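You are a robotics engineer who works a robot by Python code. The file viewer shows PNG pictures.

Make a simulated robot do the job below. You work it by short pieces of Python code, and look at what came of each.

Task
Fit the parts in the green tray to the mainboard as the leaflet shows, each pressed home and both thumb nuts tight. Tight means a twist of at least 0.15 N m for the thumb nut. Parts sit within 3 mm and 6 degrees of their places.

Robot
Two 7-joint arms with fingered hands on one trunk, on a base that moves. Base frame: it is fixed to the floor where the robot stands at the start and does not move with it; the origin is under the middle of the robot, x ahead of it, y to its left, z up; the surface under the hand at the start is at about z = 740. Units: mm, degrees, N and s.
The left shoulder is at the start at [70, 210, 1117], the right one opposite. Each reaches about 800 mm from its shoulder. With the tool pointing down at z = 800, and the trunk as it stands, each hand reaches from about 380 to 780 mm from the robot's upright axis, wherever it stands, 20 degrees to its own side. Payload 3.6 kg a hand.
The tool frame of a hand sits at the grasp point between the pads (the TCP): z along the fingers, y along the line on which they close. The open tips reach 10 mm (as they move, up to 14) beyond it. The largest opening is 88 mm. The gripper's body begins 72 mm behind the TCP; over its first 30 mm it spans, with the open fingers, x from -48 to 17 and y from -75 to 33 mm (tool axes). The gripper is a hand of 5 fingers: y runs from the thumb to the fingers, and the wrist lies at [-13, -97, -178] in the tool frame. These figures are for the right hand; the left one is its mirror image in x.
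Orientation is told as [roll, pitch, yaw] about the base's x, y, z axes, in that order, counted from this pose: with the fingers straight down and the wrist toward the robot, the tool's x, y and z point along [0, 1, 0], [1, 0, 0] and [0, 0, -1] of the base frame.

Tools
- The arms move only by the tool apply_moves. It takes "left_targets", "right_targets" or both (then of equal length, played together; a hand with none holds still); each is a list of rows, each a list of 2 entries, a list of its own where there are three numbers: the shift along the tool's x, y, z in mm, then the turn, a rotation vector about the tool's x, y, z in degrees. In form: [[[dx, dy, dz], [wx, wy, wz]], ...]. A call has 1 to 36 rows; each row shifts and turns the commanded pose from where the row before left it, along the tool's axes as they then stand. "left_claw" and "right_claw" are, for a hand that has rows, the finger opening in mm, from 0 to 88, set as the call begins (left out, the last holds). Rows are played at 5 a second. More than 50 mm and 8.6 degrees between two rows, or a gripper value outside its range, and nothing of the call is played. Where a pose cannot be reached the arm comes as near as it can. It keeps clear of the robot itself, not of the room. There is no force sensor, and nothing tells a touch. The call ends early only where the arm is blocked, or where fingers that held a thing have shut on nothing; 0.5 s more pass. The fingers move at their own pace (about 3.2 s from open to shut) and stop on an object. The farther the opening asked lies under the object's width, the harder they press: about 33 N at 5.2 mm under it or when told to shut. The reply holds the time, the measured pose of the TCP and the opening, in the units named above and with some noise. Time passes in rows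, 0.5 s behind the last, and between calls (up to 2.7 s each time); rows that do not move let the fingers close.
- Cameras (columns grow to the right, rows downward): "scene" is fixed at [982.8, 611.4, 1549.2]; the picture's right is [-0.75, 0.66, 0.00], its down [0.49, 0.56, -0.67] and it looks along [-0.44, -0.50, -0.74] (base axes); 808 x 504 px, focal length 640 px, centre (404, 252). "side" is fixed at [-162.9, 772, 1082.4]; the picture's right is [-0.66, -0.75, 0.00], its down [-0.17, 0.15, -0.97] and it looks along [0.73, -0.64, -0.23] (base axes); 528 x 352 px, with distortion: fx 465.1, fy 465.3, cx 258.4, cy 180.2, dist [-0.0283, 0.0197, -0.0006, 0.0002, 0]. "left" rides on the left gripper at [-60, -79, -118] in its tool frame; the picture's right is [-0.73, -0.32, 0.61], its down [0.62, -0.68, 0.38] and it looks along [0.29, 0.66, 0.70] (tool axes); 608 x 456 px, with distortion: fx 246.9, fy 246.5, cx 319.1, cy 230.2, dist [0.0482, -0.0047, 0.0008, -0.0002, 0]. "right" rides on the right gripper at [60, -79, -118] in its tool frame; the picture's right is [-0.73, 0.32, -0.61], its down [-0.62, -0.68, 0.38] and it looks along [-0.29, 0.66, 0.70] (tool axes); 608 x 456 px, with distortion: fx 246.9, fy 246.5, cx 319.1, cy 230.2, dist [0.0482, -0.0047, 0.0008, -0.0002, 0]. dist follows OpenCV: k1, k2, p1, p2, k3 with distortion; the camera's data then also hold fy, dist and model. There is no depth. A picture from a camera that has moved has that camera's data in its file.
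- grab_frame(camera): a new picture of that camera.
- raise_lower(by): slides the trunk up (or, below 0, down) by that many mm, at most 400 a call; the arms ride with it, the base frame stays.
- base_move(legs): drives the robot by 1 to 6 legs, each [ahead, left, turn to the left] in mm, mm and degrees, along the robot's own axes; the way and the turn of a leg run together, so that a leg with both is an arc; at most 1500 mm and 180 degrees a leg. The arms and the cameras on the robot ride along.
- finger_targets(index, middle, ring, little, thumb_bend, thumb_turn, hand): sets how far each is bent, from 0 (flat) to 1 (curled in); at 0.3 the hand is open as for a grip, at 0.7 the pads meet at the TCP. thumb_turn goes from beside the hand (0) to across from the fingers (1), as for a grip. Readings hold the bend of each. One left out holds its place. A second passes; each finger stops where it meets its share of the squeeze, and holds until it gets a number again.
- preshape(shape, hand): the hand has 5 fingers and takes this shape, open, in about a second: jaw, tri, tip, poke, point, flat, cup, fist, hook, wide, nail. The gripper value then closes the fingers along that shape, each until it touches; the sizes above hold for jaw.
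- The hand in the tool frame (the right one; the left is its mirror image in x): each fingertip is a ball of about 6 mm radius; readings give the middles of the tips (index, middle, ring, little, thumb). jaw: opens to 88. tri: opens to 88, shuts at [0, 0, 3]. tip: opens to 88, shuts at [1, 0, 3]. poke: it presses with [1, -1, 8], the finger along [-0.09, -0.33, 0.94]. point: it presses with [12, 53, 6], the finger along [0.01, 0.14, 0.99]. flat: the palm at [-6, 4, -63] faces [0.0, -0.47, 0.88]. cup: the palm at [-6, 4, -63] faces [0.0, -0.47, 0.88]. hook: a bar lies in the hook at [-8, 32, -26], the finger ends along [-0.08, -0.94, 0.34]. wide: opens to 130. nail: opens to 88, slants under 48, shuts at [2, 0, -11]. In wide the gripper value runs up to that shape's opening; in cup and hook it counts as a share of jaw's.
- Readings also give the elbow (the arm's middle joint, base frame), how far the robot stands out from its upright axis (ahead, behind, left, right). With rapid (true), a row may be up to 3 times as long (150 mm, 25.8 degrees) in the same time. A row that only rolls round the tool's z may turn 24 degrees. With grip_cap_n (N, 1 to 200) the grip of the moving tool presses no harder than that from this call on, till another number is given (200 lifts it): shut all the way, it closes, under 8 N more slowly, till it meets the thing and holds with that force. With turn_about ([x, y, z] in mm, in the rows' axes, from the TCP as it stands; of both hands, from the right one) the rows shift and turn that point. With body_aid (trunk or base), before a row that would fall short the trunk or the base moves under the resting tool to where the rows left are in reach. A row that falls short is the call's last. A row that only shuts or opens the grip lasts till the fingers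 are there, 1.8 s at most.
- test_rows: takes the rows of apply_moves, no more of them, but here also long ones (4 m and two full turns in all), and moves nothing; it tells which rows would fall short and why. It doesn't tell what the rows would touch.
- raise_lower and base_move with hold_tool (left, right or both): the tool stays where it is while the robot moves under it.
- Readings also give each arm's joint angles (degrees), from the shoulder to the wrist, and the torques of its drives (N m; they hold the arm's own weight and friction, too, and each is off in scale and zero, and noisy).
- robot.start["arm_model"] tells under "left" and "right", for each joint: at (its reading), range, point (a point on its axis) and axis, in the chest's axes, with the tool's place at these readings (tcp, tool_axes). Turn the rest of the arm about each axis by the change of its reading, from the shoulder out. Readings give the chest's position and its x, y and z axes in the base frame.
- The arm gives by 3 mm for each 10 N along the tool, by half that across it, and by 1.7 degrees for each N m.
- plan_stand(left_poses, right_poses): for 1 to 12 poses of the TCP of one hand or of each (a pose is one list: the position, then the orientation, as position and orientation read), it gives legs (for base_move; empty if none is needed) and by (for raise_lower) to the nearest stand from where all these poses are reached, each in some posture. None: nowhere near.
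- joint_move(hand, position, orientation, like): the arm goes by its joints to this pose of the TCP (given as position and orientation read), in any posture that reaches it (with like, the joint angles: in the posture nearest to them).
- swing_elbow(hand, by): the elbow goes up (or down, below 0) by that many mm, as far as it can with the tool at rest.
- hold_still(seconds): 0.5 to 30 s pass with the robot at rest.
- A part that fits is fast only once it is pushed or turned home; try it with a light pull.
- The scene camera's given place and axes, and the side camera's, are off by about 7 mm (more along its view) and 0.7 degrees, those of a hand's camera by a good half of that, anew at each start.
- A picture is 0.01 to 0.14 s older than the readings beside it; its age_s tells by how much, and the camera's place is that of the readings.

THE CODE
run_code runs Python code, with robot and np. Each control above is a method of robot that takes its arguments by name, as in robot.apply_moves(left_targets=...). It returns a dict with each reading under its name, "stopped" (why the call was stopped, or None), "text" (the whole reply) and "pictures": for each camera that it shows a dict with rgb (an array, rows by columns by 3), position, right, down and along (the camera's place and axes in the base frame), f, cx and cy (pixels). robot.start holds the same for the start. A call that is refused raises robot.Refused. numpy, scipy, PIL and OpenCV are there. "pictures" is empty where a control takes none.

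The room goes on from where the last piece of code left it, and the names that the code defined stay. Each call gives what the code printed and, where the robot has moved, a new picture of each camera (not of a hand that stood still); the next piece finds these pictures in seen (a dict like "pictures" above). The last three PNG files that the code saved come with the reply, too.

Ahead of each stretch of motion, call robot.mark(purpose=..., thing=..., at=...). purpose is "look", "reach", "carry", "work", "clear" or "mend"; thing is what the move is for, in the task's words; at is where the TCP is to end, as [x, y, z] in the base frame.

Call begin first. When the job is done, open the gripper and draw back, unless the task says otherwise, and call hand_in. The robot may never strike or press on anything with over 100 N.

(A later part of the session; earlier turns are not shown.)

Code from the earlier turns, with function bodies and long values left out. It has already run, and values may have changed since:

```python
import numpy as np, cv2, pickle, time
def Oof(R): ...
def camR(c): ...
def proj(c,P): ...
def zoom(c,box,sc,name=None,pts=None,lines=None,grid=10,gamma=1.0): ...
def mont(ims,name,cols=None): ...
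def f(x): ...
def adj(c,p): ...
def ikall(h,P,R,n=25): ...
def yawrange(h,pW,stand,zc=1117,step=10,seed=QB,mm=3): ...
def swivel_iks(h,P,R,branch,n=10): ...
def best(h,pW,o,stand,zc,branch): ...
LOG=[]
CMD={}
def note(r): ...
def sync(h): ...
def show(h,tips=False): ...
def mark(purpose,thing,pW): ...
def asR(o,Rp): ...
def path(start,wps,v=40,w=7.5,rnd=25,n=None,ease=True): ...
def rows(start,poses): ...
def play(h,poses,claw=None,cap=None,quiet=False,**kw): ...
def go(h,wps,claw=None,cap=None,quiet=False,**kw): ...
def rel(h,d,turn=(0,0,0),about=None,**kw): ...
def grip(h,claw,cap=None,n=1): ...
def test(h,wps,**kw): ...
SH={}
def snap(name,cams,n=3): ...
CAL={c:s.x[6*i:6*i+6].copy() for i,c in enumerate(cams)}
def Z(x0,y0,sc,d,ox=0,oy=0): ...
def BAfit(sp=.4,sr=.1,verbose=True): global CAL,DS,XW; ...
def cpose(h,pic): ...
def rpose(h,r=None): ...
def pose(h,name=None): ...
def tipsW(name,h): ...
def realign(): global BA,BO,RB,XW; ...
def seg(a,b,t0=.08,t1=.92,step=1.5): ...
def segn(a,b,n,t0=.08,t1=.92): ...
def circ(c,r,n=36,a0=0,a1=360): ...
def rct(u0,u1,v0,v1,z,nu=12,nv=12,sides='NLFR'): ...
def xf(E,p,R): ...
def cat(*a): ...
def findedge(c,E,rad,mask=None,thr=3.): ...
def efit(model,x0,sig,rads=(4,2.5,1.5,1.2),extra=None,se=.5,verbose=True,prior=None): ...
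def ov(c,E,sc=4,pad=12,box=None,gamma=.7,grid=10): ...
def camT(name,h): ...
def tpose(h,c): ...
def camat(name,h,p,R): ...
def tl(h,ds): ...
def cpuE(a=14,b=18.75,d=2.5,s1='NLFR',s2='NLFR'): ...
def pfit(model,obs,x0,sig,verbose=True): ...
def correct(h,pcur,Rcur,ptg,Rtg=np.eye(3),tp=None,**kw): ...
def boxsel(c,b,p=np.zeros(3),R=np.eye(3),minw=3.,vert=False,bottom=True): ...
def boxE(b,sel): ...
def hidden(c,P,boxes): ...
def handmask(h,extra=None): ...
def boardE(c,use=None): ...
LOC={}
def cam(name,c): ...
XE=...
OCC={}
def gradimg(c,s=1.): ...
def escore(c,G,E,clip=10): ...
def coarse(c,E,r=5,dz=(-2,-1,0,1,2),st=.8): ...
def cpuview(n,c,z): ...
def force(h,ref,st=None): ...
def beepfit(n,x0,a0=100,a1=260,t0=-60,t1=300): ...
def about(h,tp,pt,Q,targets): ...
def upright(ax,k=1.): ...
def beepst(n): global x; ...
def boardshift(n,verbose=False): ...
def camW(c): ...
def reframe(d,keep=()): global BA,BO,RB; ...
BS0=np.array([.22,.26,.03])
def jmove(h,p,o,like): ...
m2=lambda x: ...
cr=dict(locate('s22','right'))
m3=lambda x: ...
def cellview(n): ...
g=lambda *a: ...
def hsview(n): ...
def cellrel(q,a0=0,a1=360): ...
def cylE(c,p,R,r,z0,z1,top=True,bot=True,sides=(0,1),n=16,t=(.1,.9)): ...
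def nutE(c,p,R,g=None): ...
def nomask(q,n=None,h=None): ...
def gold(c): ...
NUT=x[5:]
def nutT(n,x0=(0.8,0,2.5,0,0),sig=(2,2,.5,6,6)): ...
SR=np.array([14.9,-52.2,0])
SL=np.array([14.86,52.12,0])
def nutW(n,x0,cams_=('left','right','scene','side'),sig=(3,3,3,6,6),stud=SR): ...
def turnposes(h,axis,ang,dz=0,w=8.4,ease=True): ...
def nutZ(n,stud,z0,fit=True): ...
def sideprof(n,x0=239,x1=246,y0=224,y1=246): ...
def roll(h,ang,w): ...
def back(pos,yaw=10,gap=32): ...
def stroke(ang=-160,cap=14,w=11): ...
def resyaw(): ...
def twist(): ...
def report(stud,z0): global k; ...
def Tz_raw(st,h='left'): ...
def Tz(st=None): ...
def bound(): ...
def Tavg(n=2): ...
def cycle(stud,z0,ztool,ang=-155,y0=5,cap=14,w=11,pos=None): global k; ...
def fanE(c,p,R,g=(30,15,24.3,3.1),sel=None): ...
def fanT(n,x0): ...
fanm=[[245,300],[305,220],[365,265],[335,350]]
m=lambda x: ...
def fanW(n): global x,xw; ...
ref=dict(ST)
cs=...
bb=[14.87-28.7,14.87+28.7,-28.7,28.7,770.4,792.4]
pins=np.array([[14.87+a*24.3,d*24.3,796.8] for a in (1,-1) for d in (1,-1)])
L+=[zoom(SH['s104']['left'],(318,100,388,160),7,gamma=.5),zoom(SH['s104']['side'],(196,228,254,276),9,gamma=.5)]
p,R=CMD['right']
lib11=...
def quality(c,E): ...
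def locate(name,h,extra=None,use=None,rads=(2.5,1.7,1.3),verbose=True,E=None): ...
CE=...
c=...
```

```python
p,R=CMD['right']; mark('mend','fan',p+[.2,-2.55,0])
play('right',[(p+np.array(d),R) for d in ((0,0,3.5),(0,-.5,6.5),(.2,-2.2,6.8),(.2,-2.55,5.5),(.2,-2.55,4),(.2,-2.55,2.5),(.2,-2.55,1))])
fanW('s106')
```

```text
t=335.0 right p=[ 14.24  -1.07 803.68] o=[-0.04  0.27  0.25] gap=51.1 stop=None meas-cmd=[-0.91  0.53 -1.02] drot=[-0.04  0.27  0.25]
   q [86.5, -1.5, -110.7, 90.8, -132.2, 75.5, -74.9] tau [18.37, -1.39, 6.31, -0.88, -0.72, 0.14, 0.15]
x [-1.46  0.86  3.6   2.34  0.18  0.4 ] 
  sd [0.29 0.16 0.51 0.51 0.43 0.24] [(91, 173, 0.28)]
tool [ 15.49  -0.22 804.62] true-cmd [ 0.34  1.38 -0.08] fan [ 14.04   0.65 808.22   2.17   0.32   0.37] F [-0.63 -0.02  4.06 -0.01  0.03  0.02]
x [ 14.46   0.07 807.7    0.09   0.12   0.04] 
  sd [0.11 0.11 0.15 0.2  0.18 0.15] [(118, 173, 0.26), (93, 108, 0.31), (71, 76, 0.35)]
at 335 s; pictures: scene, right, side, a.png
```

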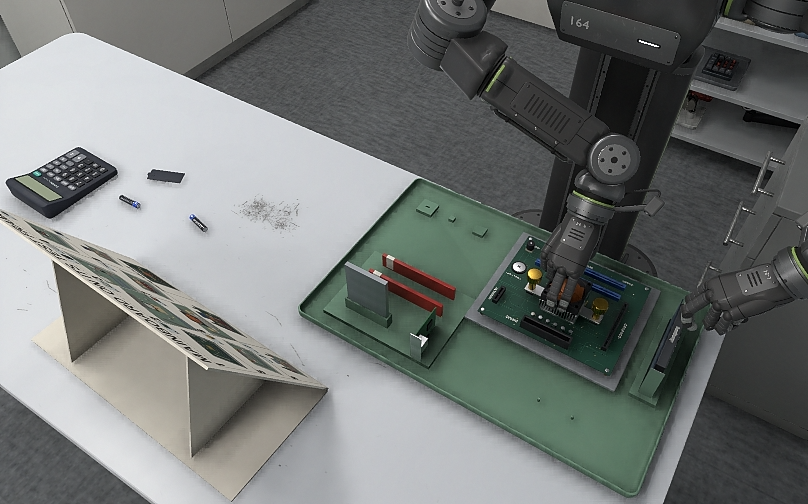

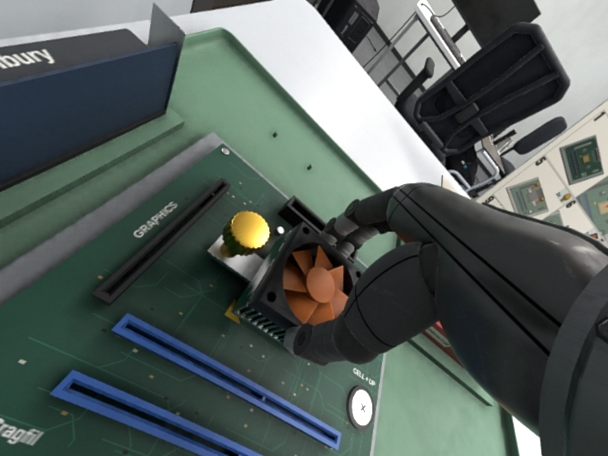

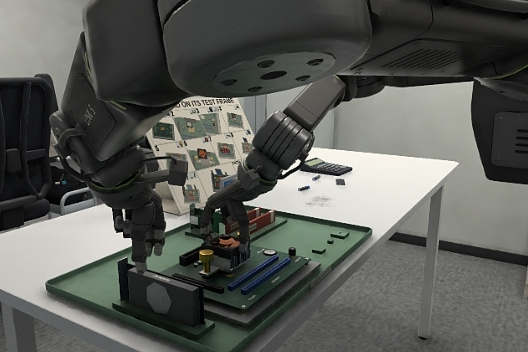

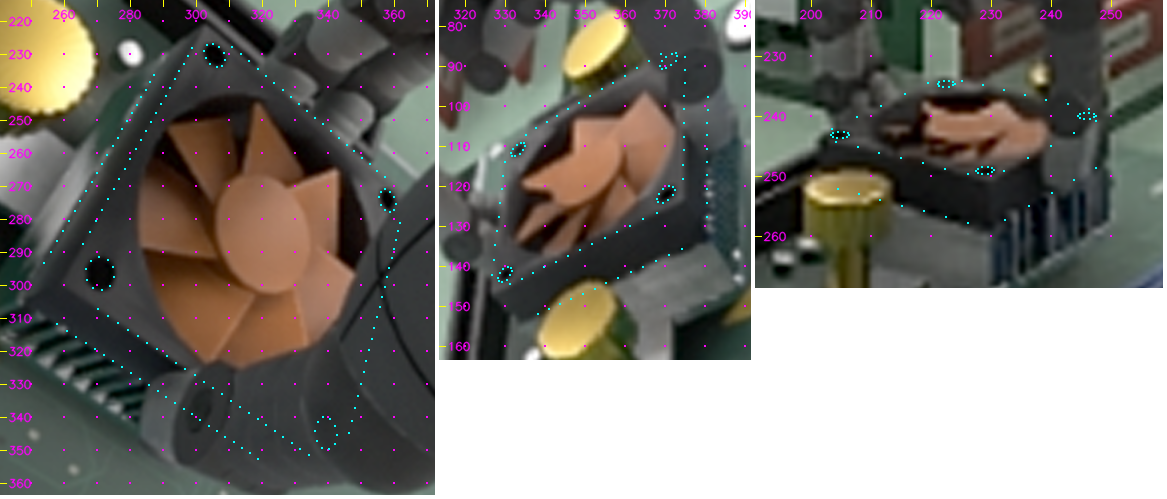

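```python
import inspect, os, glob
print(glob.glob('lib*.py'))
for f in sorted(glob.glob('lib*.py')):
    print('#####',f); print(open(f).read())
print(CMD['right'][0], Oof(CMD['right'][1]))
```

```text
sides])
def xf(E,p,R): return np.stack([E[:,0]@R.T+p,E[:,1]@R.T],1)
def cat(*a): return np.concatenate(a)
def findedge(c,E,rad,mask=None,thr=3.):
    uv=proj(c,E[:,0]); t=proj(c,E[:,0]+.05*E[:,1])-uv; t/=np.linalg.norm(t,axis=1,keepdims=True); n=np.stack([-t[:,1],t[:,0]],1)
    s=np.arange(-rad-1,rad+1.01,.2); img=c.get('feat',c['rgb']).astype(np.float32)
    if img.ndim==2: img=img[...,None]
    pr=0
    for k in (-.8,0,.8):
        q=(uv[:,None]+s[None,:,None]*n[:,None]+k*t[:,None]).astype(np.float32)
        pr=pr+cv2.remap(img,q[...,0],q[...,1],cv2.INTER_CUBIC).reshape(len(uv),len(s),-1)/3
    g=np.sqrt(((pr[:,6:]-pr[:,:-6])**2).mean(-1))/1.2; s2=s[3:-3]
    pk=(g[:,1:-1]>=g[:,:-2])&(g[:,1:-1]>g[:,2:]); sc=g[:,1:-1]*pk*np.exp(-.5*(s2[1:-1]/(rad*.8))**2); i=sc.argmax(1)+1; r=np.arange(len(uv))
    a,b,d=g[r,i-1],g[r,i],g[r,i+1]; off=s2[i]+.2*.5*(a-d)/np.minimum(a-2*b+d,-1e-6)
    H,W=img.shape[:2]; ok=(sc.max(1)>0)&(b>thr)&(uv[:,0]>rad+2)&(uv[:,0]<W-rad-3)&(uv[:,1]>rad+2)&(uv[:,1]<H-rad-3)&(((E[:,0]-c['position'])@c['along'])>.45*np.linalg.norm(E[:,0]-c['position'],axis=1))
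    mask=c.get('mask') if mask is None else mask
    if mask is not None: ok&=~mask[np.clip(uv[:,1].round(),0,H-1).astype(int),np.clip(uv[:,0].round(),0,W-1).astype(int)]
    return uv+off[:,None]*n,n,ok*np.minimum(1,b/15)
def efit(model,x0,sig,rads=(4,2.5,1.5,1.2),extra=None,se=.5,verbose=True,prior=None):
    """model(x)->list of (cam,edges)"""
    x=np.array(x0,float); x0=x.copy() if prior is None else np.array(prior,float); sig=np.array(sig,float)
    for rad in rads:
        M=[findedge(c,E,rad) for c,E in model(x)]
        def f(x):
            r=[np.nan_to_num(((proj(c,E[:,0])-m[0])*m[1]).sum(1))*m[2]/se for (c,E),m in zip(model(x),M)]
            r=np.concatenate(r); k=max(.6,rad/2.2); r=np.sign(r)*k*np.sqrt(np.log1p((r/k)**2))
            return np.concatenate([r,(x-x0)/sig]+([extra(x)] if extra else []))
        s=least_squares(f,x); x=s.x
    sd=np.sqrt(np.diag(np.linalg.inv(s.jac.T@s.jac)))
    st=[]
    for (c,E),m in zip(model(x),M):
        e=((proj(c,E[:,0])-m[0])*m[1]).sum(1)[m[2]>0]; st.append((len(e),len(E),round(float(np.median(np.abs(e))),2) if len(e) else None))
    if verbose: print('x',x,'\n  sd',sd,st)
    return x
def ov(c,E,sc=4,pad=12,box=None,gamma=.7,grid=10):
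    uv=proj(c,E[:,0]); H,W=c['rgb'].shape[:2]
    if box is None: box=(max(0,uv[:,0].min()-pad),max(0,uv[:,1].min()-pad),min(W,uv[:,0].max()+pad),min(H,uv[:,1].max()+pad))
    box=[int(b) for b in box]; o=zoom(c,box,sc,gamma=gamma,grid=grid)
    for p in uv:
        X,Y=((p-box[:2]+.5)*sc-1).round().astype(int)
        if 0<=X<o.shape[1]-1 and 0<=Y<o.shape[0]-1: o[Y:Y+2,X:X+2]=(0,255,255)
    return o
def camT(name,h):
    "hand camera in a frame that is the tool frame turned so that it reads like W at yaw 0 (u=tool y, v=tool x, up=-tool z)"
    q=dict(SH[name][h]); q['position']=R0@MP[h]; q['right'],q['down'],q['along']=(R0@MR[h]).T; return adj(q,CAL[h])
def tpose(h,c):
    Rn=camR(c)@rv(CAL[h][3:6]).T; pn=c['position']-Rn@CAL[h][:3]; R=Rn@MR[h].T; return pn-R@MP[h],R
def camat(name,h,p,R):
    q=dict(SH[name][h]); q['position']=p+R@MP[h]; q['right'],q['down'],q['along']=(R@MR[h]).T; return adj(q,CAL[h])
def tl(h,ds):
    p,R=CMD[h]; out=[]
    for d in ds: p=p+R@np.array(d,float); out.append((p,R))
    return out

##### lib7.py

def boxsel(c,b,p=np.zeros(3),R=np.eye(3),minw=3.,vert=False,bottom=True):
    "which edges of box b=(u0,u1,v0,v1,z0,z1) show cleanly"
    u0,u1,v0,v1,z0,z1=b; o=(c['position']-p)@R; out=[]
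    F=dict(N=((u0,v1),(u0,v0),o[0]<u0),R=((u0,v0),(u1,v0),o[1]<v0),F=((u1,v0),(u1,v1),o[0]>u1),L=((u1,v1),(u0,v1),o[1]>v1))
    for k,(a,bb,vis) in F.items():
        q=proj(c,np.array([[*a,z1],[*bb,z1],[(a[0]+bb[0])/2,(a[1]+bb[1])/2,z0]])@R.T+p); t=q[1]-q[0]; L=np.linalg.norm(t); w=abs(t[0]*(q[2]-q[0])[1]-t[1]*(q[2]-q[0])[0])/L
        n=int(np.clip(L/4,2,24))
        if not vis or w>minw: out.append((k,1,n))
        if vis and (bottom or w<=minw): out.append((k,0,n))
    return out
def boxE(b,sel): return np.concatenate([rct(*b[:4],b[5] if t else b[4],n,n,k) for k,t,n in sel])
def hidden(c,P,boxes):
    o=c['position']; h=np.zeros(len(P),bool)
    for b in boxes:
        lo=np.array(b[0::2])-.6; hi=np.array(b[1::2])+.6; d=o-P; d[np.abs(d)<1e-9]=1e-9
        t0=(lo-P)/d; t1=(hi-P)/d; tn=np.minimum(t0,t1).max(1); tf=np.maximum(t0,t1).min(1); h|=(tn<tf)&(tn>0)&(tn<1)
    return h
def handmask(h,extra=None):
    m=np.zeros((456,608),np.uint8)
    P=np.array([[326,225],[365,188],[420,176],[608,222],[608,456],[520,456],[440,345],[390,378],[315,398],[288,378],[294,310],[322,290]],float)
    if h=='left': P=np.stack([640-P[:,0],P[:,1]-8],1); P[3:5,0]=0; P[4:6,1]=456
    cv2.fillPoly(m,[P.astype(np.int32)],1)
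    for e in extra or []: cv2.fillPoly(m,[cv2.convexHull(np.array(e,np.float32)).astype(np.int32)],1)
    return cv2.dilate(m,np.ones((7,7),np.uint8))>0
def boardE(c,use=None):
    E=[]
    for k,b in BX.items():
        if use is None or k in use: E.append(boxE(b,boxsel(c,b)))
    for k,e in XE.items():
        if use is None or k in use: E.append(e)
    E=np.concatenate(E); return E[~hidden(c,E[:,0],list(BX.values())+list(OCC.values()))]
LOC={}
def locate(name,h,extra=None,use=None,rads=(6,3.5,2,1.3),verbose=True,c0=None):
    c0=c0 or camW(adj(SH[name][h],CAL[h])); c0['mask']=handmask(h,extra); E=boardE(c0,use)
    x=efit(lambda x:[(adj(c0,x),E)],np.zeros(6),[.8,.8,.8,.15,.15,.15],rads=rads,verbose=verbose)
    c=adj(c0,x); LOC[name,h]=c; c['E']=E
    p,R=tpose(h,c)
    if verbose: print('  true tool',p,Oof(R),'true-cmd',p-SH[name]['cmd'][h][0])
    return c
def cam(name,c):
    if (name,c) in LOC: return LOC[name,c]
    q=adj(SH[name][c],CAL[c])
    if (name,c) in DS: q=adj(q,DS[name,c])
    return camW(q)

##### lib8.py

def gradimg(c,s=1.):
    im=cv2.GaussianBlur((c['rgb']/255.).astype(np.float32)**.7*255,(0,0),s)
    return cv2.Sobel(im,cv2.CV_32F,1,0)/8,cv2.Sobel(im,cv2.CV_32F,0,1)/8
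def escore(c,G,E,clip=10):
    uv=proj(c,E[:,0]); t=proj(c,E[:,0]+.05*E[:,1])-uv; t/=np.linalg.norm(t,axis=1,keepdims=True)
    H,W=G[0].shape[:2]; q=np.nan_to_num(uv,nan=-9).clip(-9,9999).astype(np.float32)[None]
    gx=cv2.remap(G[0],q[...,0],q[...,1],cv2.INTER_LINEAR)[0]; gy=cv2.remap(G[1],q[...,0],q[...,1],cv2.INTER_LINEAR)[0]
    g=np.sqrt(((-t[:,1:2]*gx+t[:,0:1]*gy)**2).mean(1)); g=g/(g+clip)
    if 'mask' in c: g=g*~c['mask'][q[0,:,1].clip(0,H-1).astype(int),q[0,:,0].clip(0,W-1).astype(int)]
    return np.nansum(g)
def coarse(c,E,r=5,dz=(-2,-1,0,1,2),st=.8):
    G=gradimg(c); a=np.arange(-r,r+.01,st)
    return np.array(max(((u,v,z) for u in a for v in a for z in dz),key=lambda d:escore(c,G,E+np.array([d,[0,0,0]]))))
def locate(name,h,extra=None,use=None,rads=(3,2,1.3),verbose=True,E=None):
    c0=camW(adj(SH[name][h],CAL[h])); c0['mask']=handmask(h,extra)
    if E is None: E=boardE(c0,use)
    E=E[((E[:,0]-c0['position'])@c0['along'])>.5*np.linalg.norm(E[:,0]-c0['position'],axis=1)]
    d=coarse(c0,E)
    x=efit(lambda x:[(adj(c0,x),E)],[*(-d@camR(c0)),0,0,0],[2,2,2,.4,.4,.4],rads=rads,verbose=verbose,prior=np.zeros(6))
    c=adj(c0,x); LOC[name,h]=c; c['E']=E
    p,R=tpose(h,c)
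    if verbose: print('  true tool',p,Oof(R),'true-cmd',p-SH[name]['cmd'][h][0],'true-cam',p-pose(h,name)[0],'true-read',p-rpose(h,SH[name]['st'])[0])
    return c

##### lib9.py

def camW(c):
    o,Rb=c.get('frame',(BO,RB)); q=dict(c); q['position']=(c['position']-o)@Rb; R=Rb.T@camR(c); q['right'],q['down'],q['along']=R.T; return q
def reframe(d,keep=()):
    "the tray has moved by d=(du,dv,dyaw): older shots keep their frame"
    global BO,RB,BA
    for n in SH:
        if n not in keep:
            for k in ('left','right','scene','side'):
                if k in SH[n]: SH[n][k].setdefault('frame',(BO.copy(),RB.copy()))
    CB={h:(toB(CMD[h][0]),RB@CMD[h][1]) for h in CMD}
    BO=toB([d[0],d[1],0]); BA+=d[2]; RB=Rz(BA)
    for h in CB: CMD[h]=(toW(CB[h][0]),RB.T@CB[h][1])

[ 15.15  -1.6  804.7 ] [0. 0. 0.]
at 335 s; pictures: none, as the robot has not moved
```

```python
p,R=CMD['right']
mark('work','fan',p+[0,0,-5.5])
play('right',tl('right',[[0,0,2],[0,0,2],[0,0,1.5]]))
print(force('right',ref))
import dis
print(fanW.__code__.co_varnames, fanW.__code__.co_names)
r=fanW('s107')
```

```text
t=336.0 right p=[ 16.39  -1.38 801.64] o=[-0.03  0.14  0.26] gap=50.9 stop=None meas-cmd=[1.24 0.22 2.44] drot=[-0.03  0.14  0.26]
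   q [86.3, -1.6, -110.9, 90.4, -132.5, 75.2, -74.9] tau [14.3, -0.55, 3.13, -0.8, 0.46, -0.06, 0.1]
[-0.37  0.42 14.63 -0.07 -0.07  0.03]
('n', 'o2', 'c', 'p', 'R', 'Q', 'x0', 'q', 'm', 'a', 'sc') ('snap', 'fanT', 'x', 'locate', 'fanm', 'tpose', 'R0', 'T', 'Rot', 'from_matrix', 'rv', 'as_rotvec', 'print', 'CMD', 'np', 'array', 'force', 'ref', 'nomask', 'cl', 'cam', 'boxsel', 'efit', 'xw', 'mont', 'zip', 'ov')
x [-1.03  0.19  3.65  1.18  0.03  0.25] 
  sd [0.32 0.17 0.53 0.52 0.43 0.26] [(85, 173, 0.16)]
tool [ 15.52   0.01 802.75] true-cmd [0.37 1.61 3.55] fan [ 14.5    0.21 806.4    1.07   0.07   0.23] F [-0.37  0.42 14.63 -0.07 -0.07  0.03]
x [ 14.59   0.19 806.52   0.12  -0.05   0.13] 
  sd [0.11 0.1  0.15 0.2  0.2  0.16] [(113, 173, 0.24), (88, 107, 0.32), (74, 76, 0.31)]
at 336 s; pictures: scene, side, a.png
```

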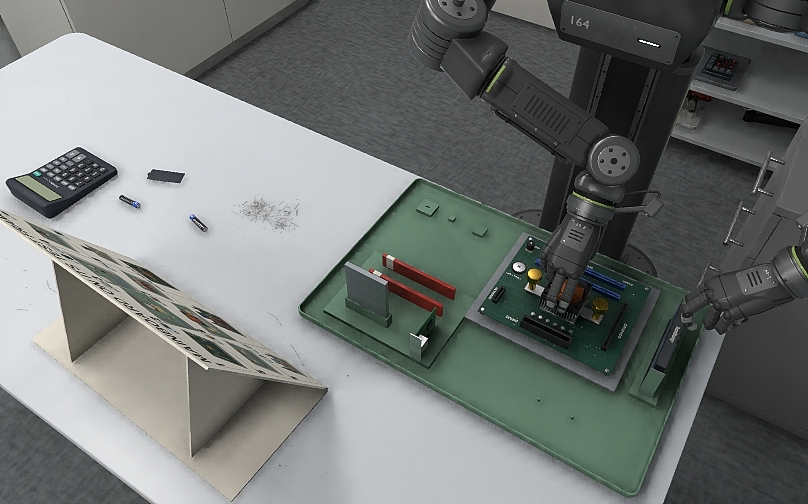

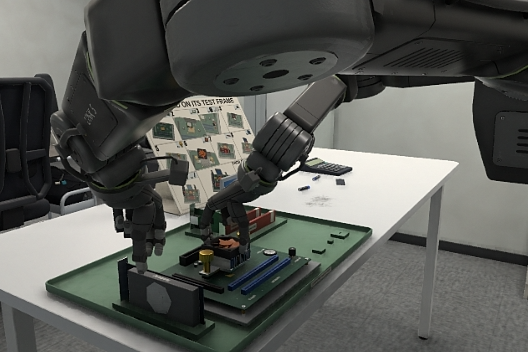

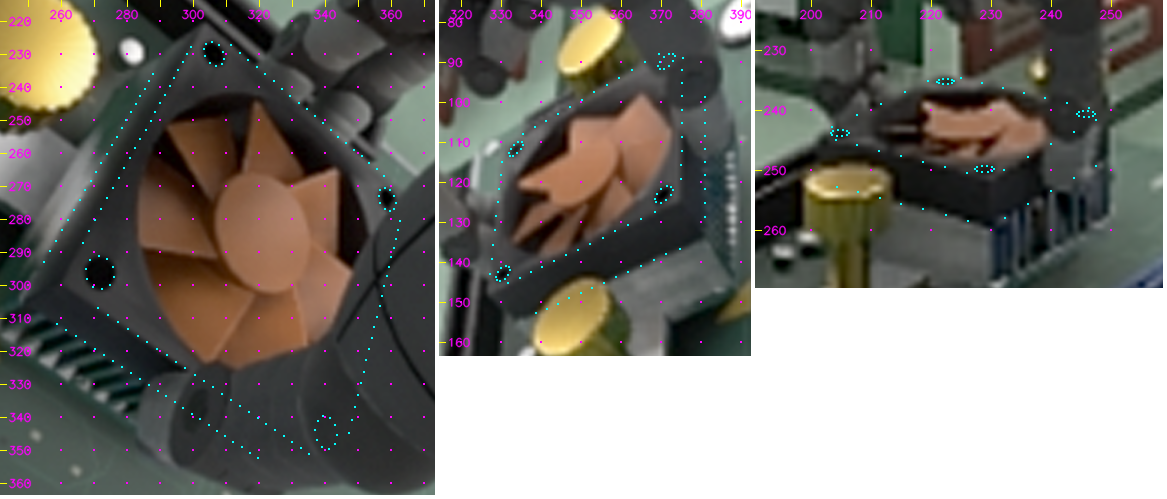

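```python
play('right',tl('right',[[0,0,1.5],[0,0,1.5]]))
r=fanW('s108')
```

```text
t=336.6 right p=[ 14.88  -0.29 802.44] o=[0.04 0.02 0.33] gap=49.8 stop=None meas-cmd=[-0.27  1.31  6.24] drot=[0.04 0.02 0.33]
   q [86.2, -1.6, -111.0, 90.4, -132.7, 75.2, -74.8] tau [9.14, -1.65, 0.92, -0.36, 1.41, -0.28, 0.22]
x [-0.82  0.2   3.85  1.01 -0.15  0.2 ] 
  sd [0.33 0.17 0.55 0.55 0.45 0.26] [(83, 173, 0.18)]
tool [ 15.51  -0.06 802.23] true-cmd [0.36 1.54 6.03] fan [ 14.68   0.14 806.09   0.93  -0.25   0.22] F [ 0.99 -0.58 23.28 -0.09 -0.01  0.21]
x [ 14.64   0.19 806.36   0.17  -0.23   0.08] 
  sd [0.11 0.1  0.15 0.2  0.19 0.16] [(108, 173, 0.22), (87, 107, 0.27), (74, 76, 0.35)]
at 337 s; pictures: scene, side, a.png
```

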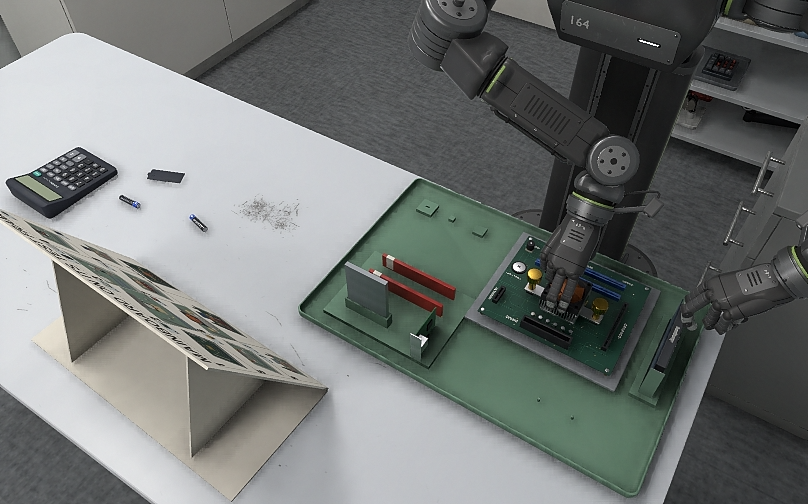

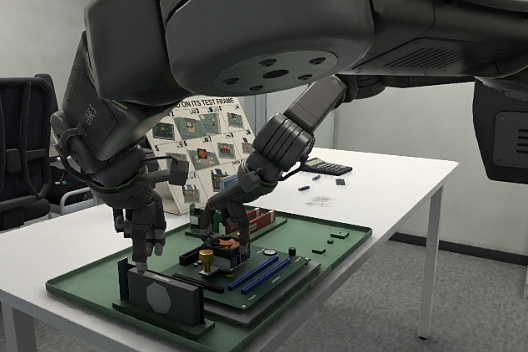

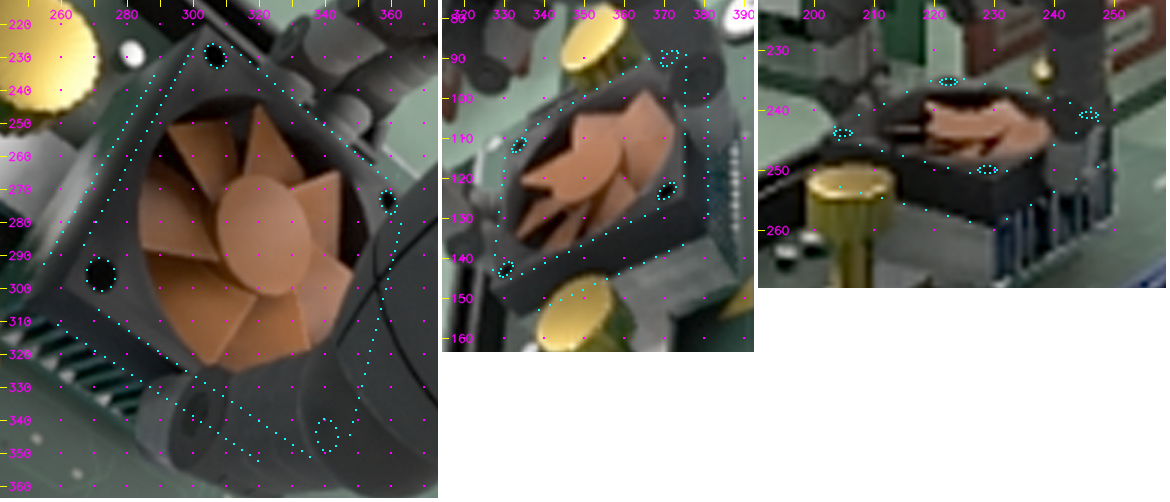

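```python
mark('work','fan',CMD['right'][0]+[0,0,8.2])
play('right',tl('right',[[0,0,-4],[0,0,-3],[0,0,-1.2]]))
r=fanW('s109')
```

```text
t=337.4 right p=[ 15.95  -0.93 803.08] o=[0.06 0.25 0.32] gap=49.2 stop=None meas-cmd=[ 0.8   0.67 -1.32] drot=[0.06 0.25 0.32]
   q [86.5, -1.4, -110.8, 90.9, -132.4, 75.3, -74.9] tau [18.42, -0.03, 5.37, -0.75, -0.14, 0.43, 0.21]
x [-1.47  0.74  3.81  0.53  0.23 -0.03] 
  sd [0.33 0.17 0.56 0.49 0.43 0.24] [(93, 173, 0.16)]
tool [ 15.67  -0.42 803.27] true-cmd [ 0.52  1.18 -1.13] fan [ 14.21   0.33 807.08   0.4    0.37   0.07] F [ 0.63  2.52  5.04 -0.12 -0.06  0.11]
x [ 14.27   0.28 807.05   0.01   0.22   0.05] 
  sd [0.1  0.09 0.14 0.2  0.19 0.15] [(123, 173, 0.19), (88, 108, 0.26), (71, 76, 0.4)]
at 337 s; pictures: scene, side, a.png
```

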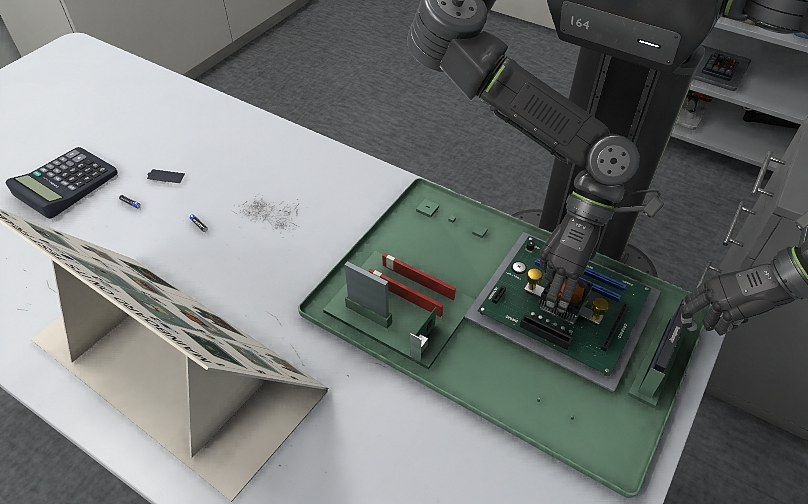

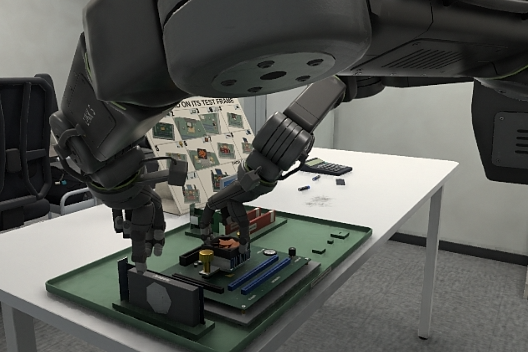

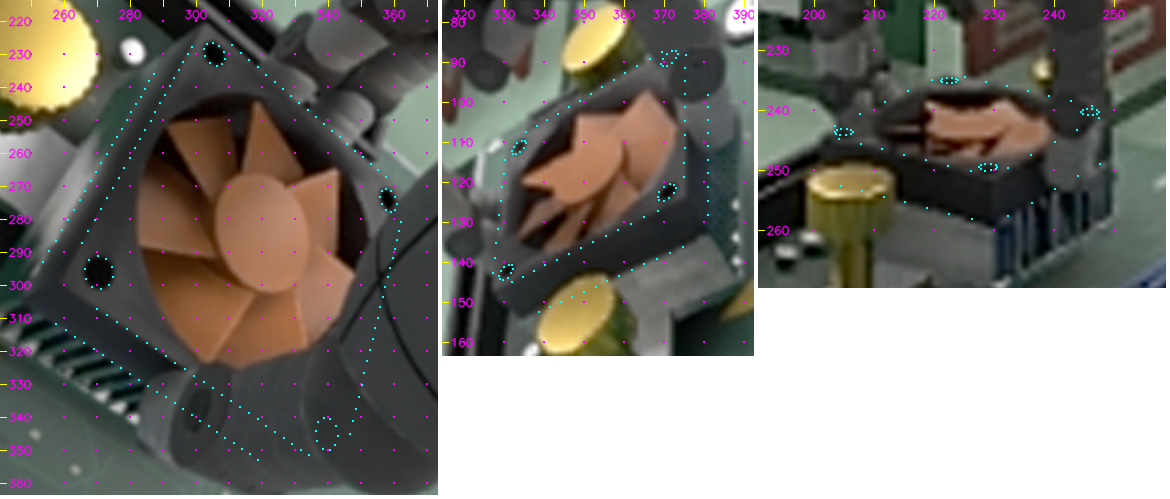

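```python
play('right',tl('right',[[0,0,-1.6]]))
r=fanW('s110')
```

```text
t=337.8 right p=[ 15.96  -0.84 803.4 ] o=[0.02 0.27 0.3 ] gap=49.3 stop=None meas-cmd=[ 0.81  0.76 -2.6 ] drot=[0.02 0.27 0.3 ]
   q [86.5, -1.4, -110.8, 90.9, -132.3, 75.3, -74.9] tau [20.42, -1.67, 7.42, -1.1, -0.53, 0.31, 0.19]
x [-1.82  0.98  4.03  0.81  0.59 -0.16] 
  sd [0.37 0.19 0.6  0.49 0.47 0.26] [(87, 173, 0.19)]
tool [ 15.62  -0.46 803.54] true-cmd [ 0.47  1.14 -2.46] fan [ 13.81   0.53 807.58   0.64   0.74  -0.07] F [ 1.63  1.32 -0.61 -0.03 -0.07  0.08]
x [ 14.36   0.28 806.85   0.16   0.05   0.08] 
  sd [0.1  0.1  0.14 0.2  0.2  0.15] [(116, 174, 0.26), (93, 108, 0.26), (69, 76, 0.32)]
at 338 s; pictures: scene, side, a.png
```

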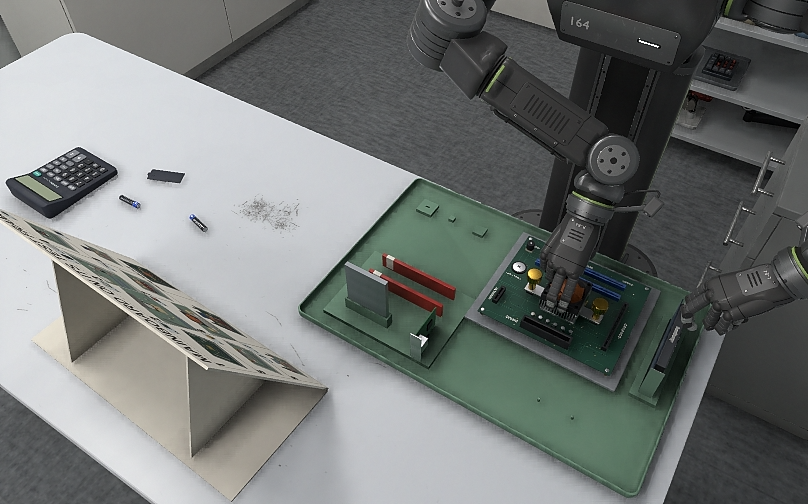

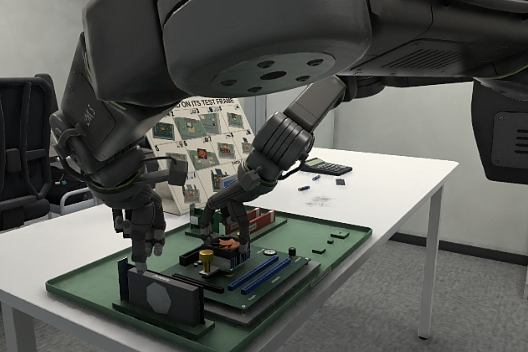

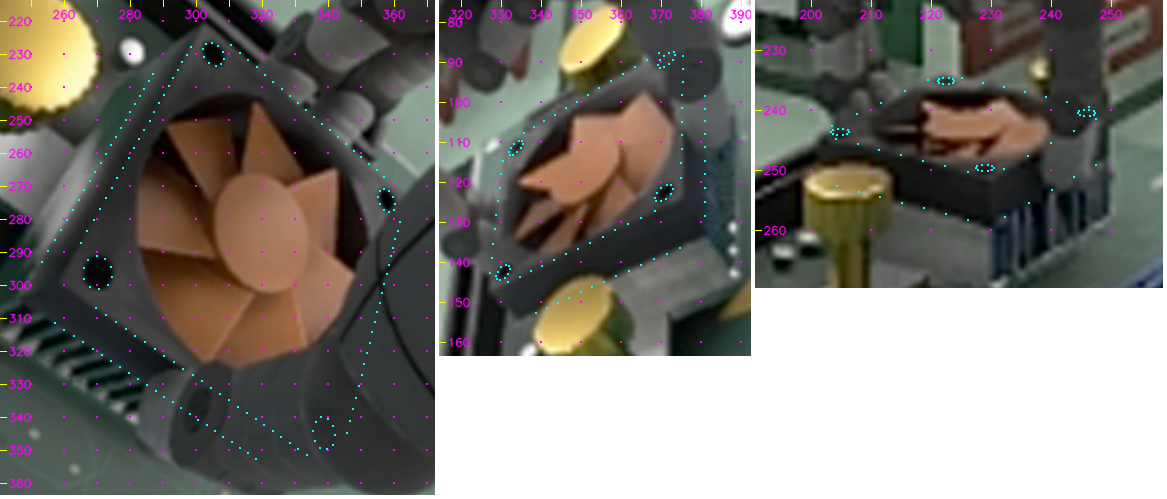

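```python
show('right',True)
for d in LOG[::-1]:
    pass
seenq=set()
for d in LOG:
    if d.get('right_shape')=='tri':
        g=round(d['right_finger_gap']/4)
        if g not in seenq: seenq.add(g); print(d['t'],d['right_finger_gap'],d['right_fingertips'],d['right_bend'])
OCC['fan']=[-14.6,43.4,-28.8,29.2,792,806.8]
print([(n,[k for k in SH[n] if k in('left','right','scene','side')],SH[n]['cmd'].get('right',[None])[0].round() if SH[n].get('cmd') and 'right' in SH[n]['cmd'] else None) for n in list(SH)[:45]])
mont([zoom(SH['s32']['left'],(0,0,608,456),1.5,grid=50,gamma=.8),zoom(SH['s110']['side'],(100,170,360,340),3.5,grid=20,gamma=.7)],'a.png',2)
```

```text
t=337.8 right p=[ 15.96  -0.84 803.4 ] o=[0.02 0.27 0.3 ] gap=49.3 stop=None meas-cmd=[ 0.81  0.76 -2.6 ] drot=[0.02 0.27 0.3 ]
   q [86.5, -1.4, -110.8, 90.9, -132.3, 75.3, -74.9] tau [20.42, -1.67, 7.42, -1.1, -0.53, 0.31, 0.19]
   tips [[8.0, 31.9, 3.7], [-6.4, 31.8, 2.3], [-21.4, -4.4, -54.8], [-30.3, -5.0, -58.6], [0.2, -34.1, 1.6]] bend [0.46, 0.47, 1.0, 1.0, 0.5, 0.99]
29.6 82.3 [[5.2, 46.6, 2.4], [-7.6, 47.3, 3.4], [-21.0, -6.1, -45.6], [-30.5, -6.4, -52.1], [1.0, -47.6, 2.2]] [0.32, 0.32, 0.95, 0.96, 0.34, 0.97]
32.1 24.6 [[7.5, 18.8, 3.6], [-7.3, 18.1, 4.4], [-20.6, -5.5, -47.0], [-30.5, -6.4, -52.1], [-0.2, -20.2, 3.2]] [0.58, 0.58, 0.95, 0.96, 0.59, 1.0]
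34.9 3.9 [[8.2, 7.1, 4.3], [-6.6, 8.3, 2.3], [-20.6, -5.6, -51.5], [-30.7, -8.0, -55.4], [0.0, -8.7, 1.7]] [0.68, 0.68, 0.99, 1.0, 0.67, 1.0]
43.3 0.0 [[7.4, 3.0, 3.1], [-6.8, 2.5, 2.1], [-21.7, -5.5, -50.9], [-29.5, -6.0, -55.3], [0.1, -3.7, 2.0]] [0.71, 0.71, 0.99, 0.99, 0.71, 1.0]
47.4 71.5 [[8.6, 41.1, 4.1], [-7.0, 40.4, 3.0], [-21.0, -5.6, -47.1], [-29.7, -7.6, -51.8], [-0.4, -42.1, 3.7]] [0.38, 0.38, 0.95, 0.96, 0.38, 0.98]
326.9 50.1 [[7.8, 31.8, 4.2], [-7.5, 32.0, 2.1], [-20.6, -6.3, -51.2], [-29.3, -6.1, -55.9], [0.0, -33.5, 3.4]] [0.46, 0.46, 0.99, 1.0, 0.49, 0.99]
332.3 50.0 [[7.3, 31.8, 4.0], [-7.9, 32.3, 2.7], [-21.3, -6.1, -54.8], [-30.3, -5.0, -58.6], [0.0, -33.5, 3.4]] [0.46, 0.46, 1.0, 1.0, 0.48, 1.0]
[('s0', ['scene', 'side', 'left', 'right'], None), ('s1', ['right', 'left', 'scene', 'side'], None), ('s2', ['right', 'scene', 'side'], array([  18., -304.,  800.])), ('s3', ['right', 'scene', 'side'], array([  17., -304.,  746.])), ('s4', ['right', 'scene', 'side'], array([  31., -262.,  743.])), ('s5', ['right', 'scene'], array([  33., -266.,  738.])), ('s6', ['right'], array([  33., -266.,  738.])), ('s7', ['right', 'scene', 'side'], array([  33., -266.,  758.])), ('s8', ['right', 'scene', 'side', 'left'], array([ 15.,   0., 780.])), ('s9', ['right', 'scene', 'side', 'left'], array([ 16.,  -0., 767.])), ('s10', ['right', 'scene', 'side', 'left'], array([ 16.,  -0., 763.])), ('s11', ['right', 'scene', 'side', 'left'], array([ 16.,  -0., 775.])), ('s12', ['right', 'scene', 'side', 'left'], array([ 15.,  -1., 760.])), ('s13', ['right', 'scene', 'side'], array([ -70., -290.,  783.])), ('s14', ['right', 'side'], array([ -70., -290.,  763.])), ('s15', ['right', 'side'], array([ -70., -290.,  763.])), ('s16', ['right', 'side'], array([ -70., -290.,  790.])), ('s17',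 ['right', 'scene', 'side'], array([-62., -90., 795.])), ('s18', ['right', 'scene', 'side'], array([-64., -90., 784.])), ('s19', ['right', 'side'], array([-65., -90., 778.])), ('s20', ['right', 'scene', 'side', 'left'], array([-69., -91., 798.])), ('s21', ['right', 'scene', 'side'], array([-61., -90., 786.])), ('s22', ['right', 'scene', 'side', 'left'], array([  10., -245.,  835.])), ('s23', ['left', 'scene', 'side', 'right'], array([  10., -245.,  835.])), ('s24', ['left', 'scene', 'side'], array([  10., -245.,  835.])), ('s25', ['left'], array([  10., -245.,  835.])), ('s26', ['left', 'scene', 'side'], array([  10., -245.,  835.])), ('s27', ['left', 'scene', 'side', 'right'], array([  10., -245.,  835.])), ('s28', ['left', 'side', 'right'], array([  10., -245.,  835.])), ('s29', ['left', 'side', 'right'], array([  10., -245.,  835.])), ('s30', ['left', 'side', 'right'], array([  10., -245.,  835.])), ('s31', ['left', 'side', 'right'], array([  10., -245.,  835.])), ('s32', ['left', 'scene', 'side', 'right'], array([  10., -245.,  835.])), ('s33', ['left'], array([  10., -245.,  835.])), ('s34', ['left'], array([  10., -245.,  835.])), ('s35', ['left', 'scene', 'side', 'right'], array([  10., -245.,  835.])), ('s36', ['left', 'scene', 'side', 'right'], array([  10., -245.,  835.])), ('s37', ['left', 'scene', 'side', 'right'], array([  10., -245.,  835.])), ('s38', ['left', 'scene', 'side', 'right'], array([  10., -245.,  835.])), ('s39', ['left', 'scene', 'side', 'right'], array([  10., -245.,  835.])), ('s40', ['left'], array([  10., -245.,  835.])), ('s41', ['left'], array([  10., -245.,  835.])), ('s42', ['left', 'side'], array([  10., -245.,  835.])), ('s43', ['left', 'scene', 'side', 'right'], array([  10., -245.,  835.])), ('s44', ['left', 'scene', 'side', 'right'],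 array([  10., -245.,  835.]))]
at 338 s; pictures: a.png
```

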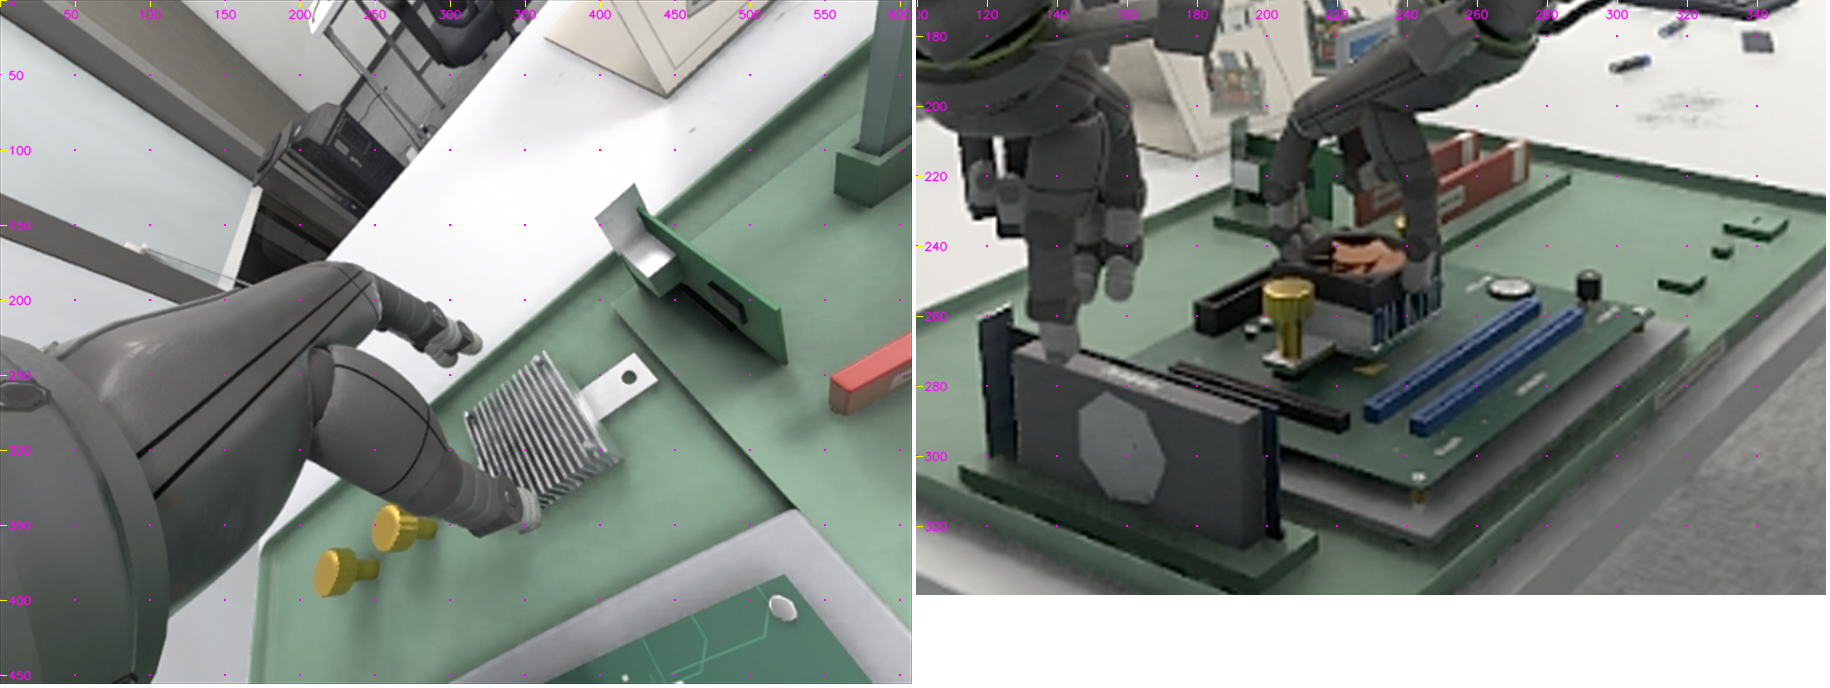

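```python
print([(n,[k for k in SH[n] if k in('left','right')],SH[n]['cmd']['right'][0].round()) for n in list(SH)[-14:]])
mont([zoom(SH['s22']['right'],(0,0,608,456),1.5,grid=50,gamma=.8),zoom(SH['s1']['right'],(0,0,608,456),1.5,grid=50,gamma=.8),zoom(SH['s5']['right'],(0,0,608,456),1.5,grid=50,gamma=.8),zoom(SH['s110']['scene'],(310,235,475,375),5,grid=20,gamma=.7)],'a.png',2)
```

```text
[('s84', ['left', 'right'], array([  10., -245.,  835.])), ('s85', ['left', 'right'], array([  10., -245.,  835.])), ('s86', ['left', 'right'], array([  10., -245.,  835.])), ('s100', ['left', 'right'], array([  10., -245.,  835.])), ('s101', ['right', 'left'], array([ -28., -204.,  778.])), ('s102', ['right'], array([ -28., -206.,  757.])), ('s103', ['right', 'left'], array([ 16.,  -0., 817.])), ('s104', ['right', 'left'], array([ 15.,   0., 808.])), ('s105', ['right', 'left'], array([ 15.,   1., 804.])), ('s106', ['right', 'left'], array([ 15.,  -2., 805.])), ('s107', ['right', 'left'], array([ 15.,  -2., 799.])), ('s108', ['right', 'left'], array([ 15.,  -2., 796.])), ('s109', ['right', 'left'], array([ 15.,  -2., 804.])), ('s110', ['right', 'left'], array([ 15.,  -2., 806.]))]
at 338 s; pictures: a.png
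```

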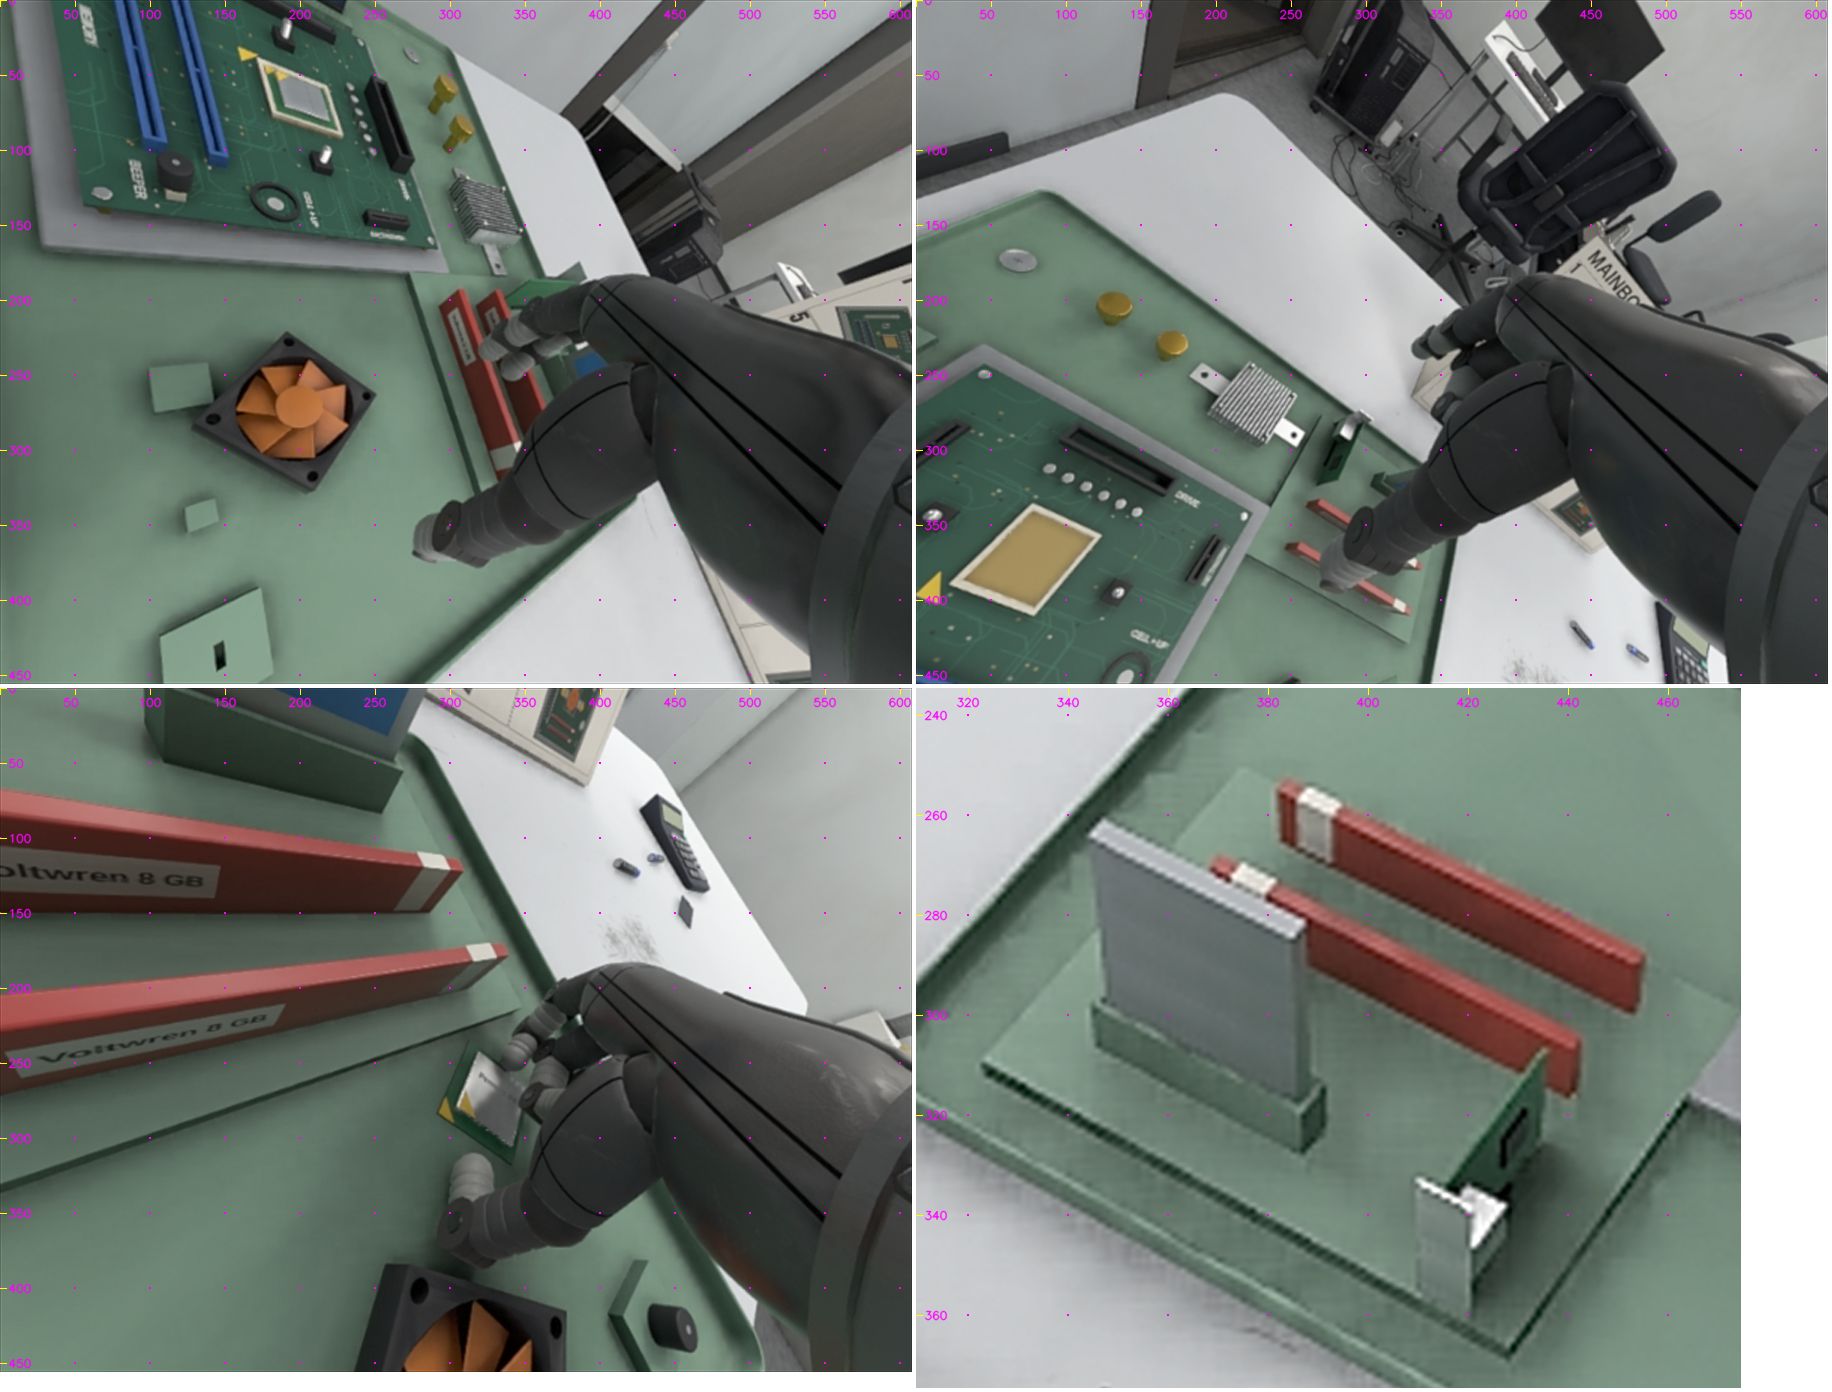

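```python
p,R=CMD['right']
mark('clear','fan',p+[0,0,26])
play('right',[(p+[0,0,-1],R)]*3+[(p+[0,0,z],R) for z in (3,12,26)],claw=72,cap=18)
mark('reach','memory stick',[84.5,-216.5,797])
go('right',[([40,-95,834],None),([84.5,-216.5,815],None),([84.5,-216.5,797],None)],claw=28)
snap('s111',['right','left','scene','side']); print(boardshift('s111')-BS0)
```

```text
t=339.4 right p=[ 15.85  -2.27 829.84] o=[-0.11  0.35  0.25] gap=72.7 stop=None meas-cmd=[ 0.7  -0.67 -2.16] drot=[-0.11  0.34  0.25]
   q [90.4, -1.1, -110.0, 92.7, -128.7, 76.0, -75.1] tau [20.74, -0.82, 8.2, -0.76, -0.73, 0.22, 0.19]
   tips [[8.1, 41.9, 4.3], [-6.6, 40.9, 2.1], [-20.9, -6.3, -47.0], [-30.8, -7.4, -52.5], [-0.3, -42.9, 3.1]] bend [0.37, 0.38, 0.95, 0.97, 0.37, 0.98]
t=341.5 right p=[  84.7  -216.15  795.19] o=[-0.09  0.3   0.31] gap=27.2 stop=None meas-cmd=[ 0.2   0.35 -1.81] drot=[-0.09  0.3   0.31]
   q [93.3, 30.9, -120.8, 102.0, -136.6, 55.7, -85.9] tau [20.16, -1.55, 6.75, -1.07, -0.77, 0.12, 0.2]
   tips [[7.2, 20.1, 3.0], [-7.8, 19.9, 2.9], [-20.6, -5.9, -46.8], [-30.8, -7.4, -52.5], [-0.3, -20.5, 3.9]] bend [0.57, 0.57, 0.95, 0.96, 0.58, 1.0]
[-0.03 -0.02  0.02]
at 342 s; pictures: scene, right, side
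```

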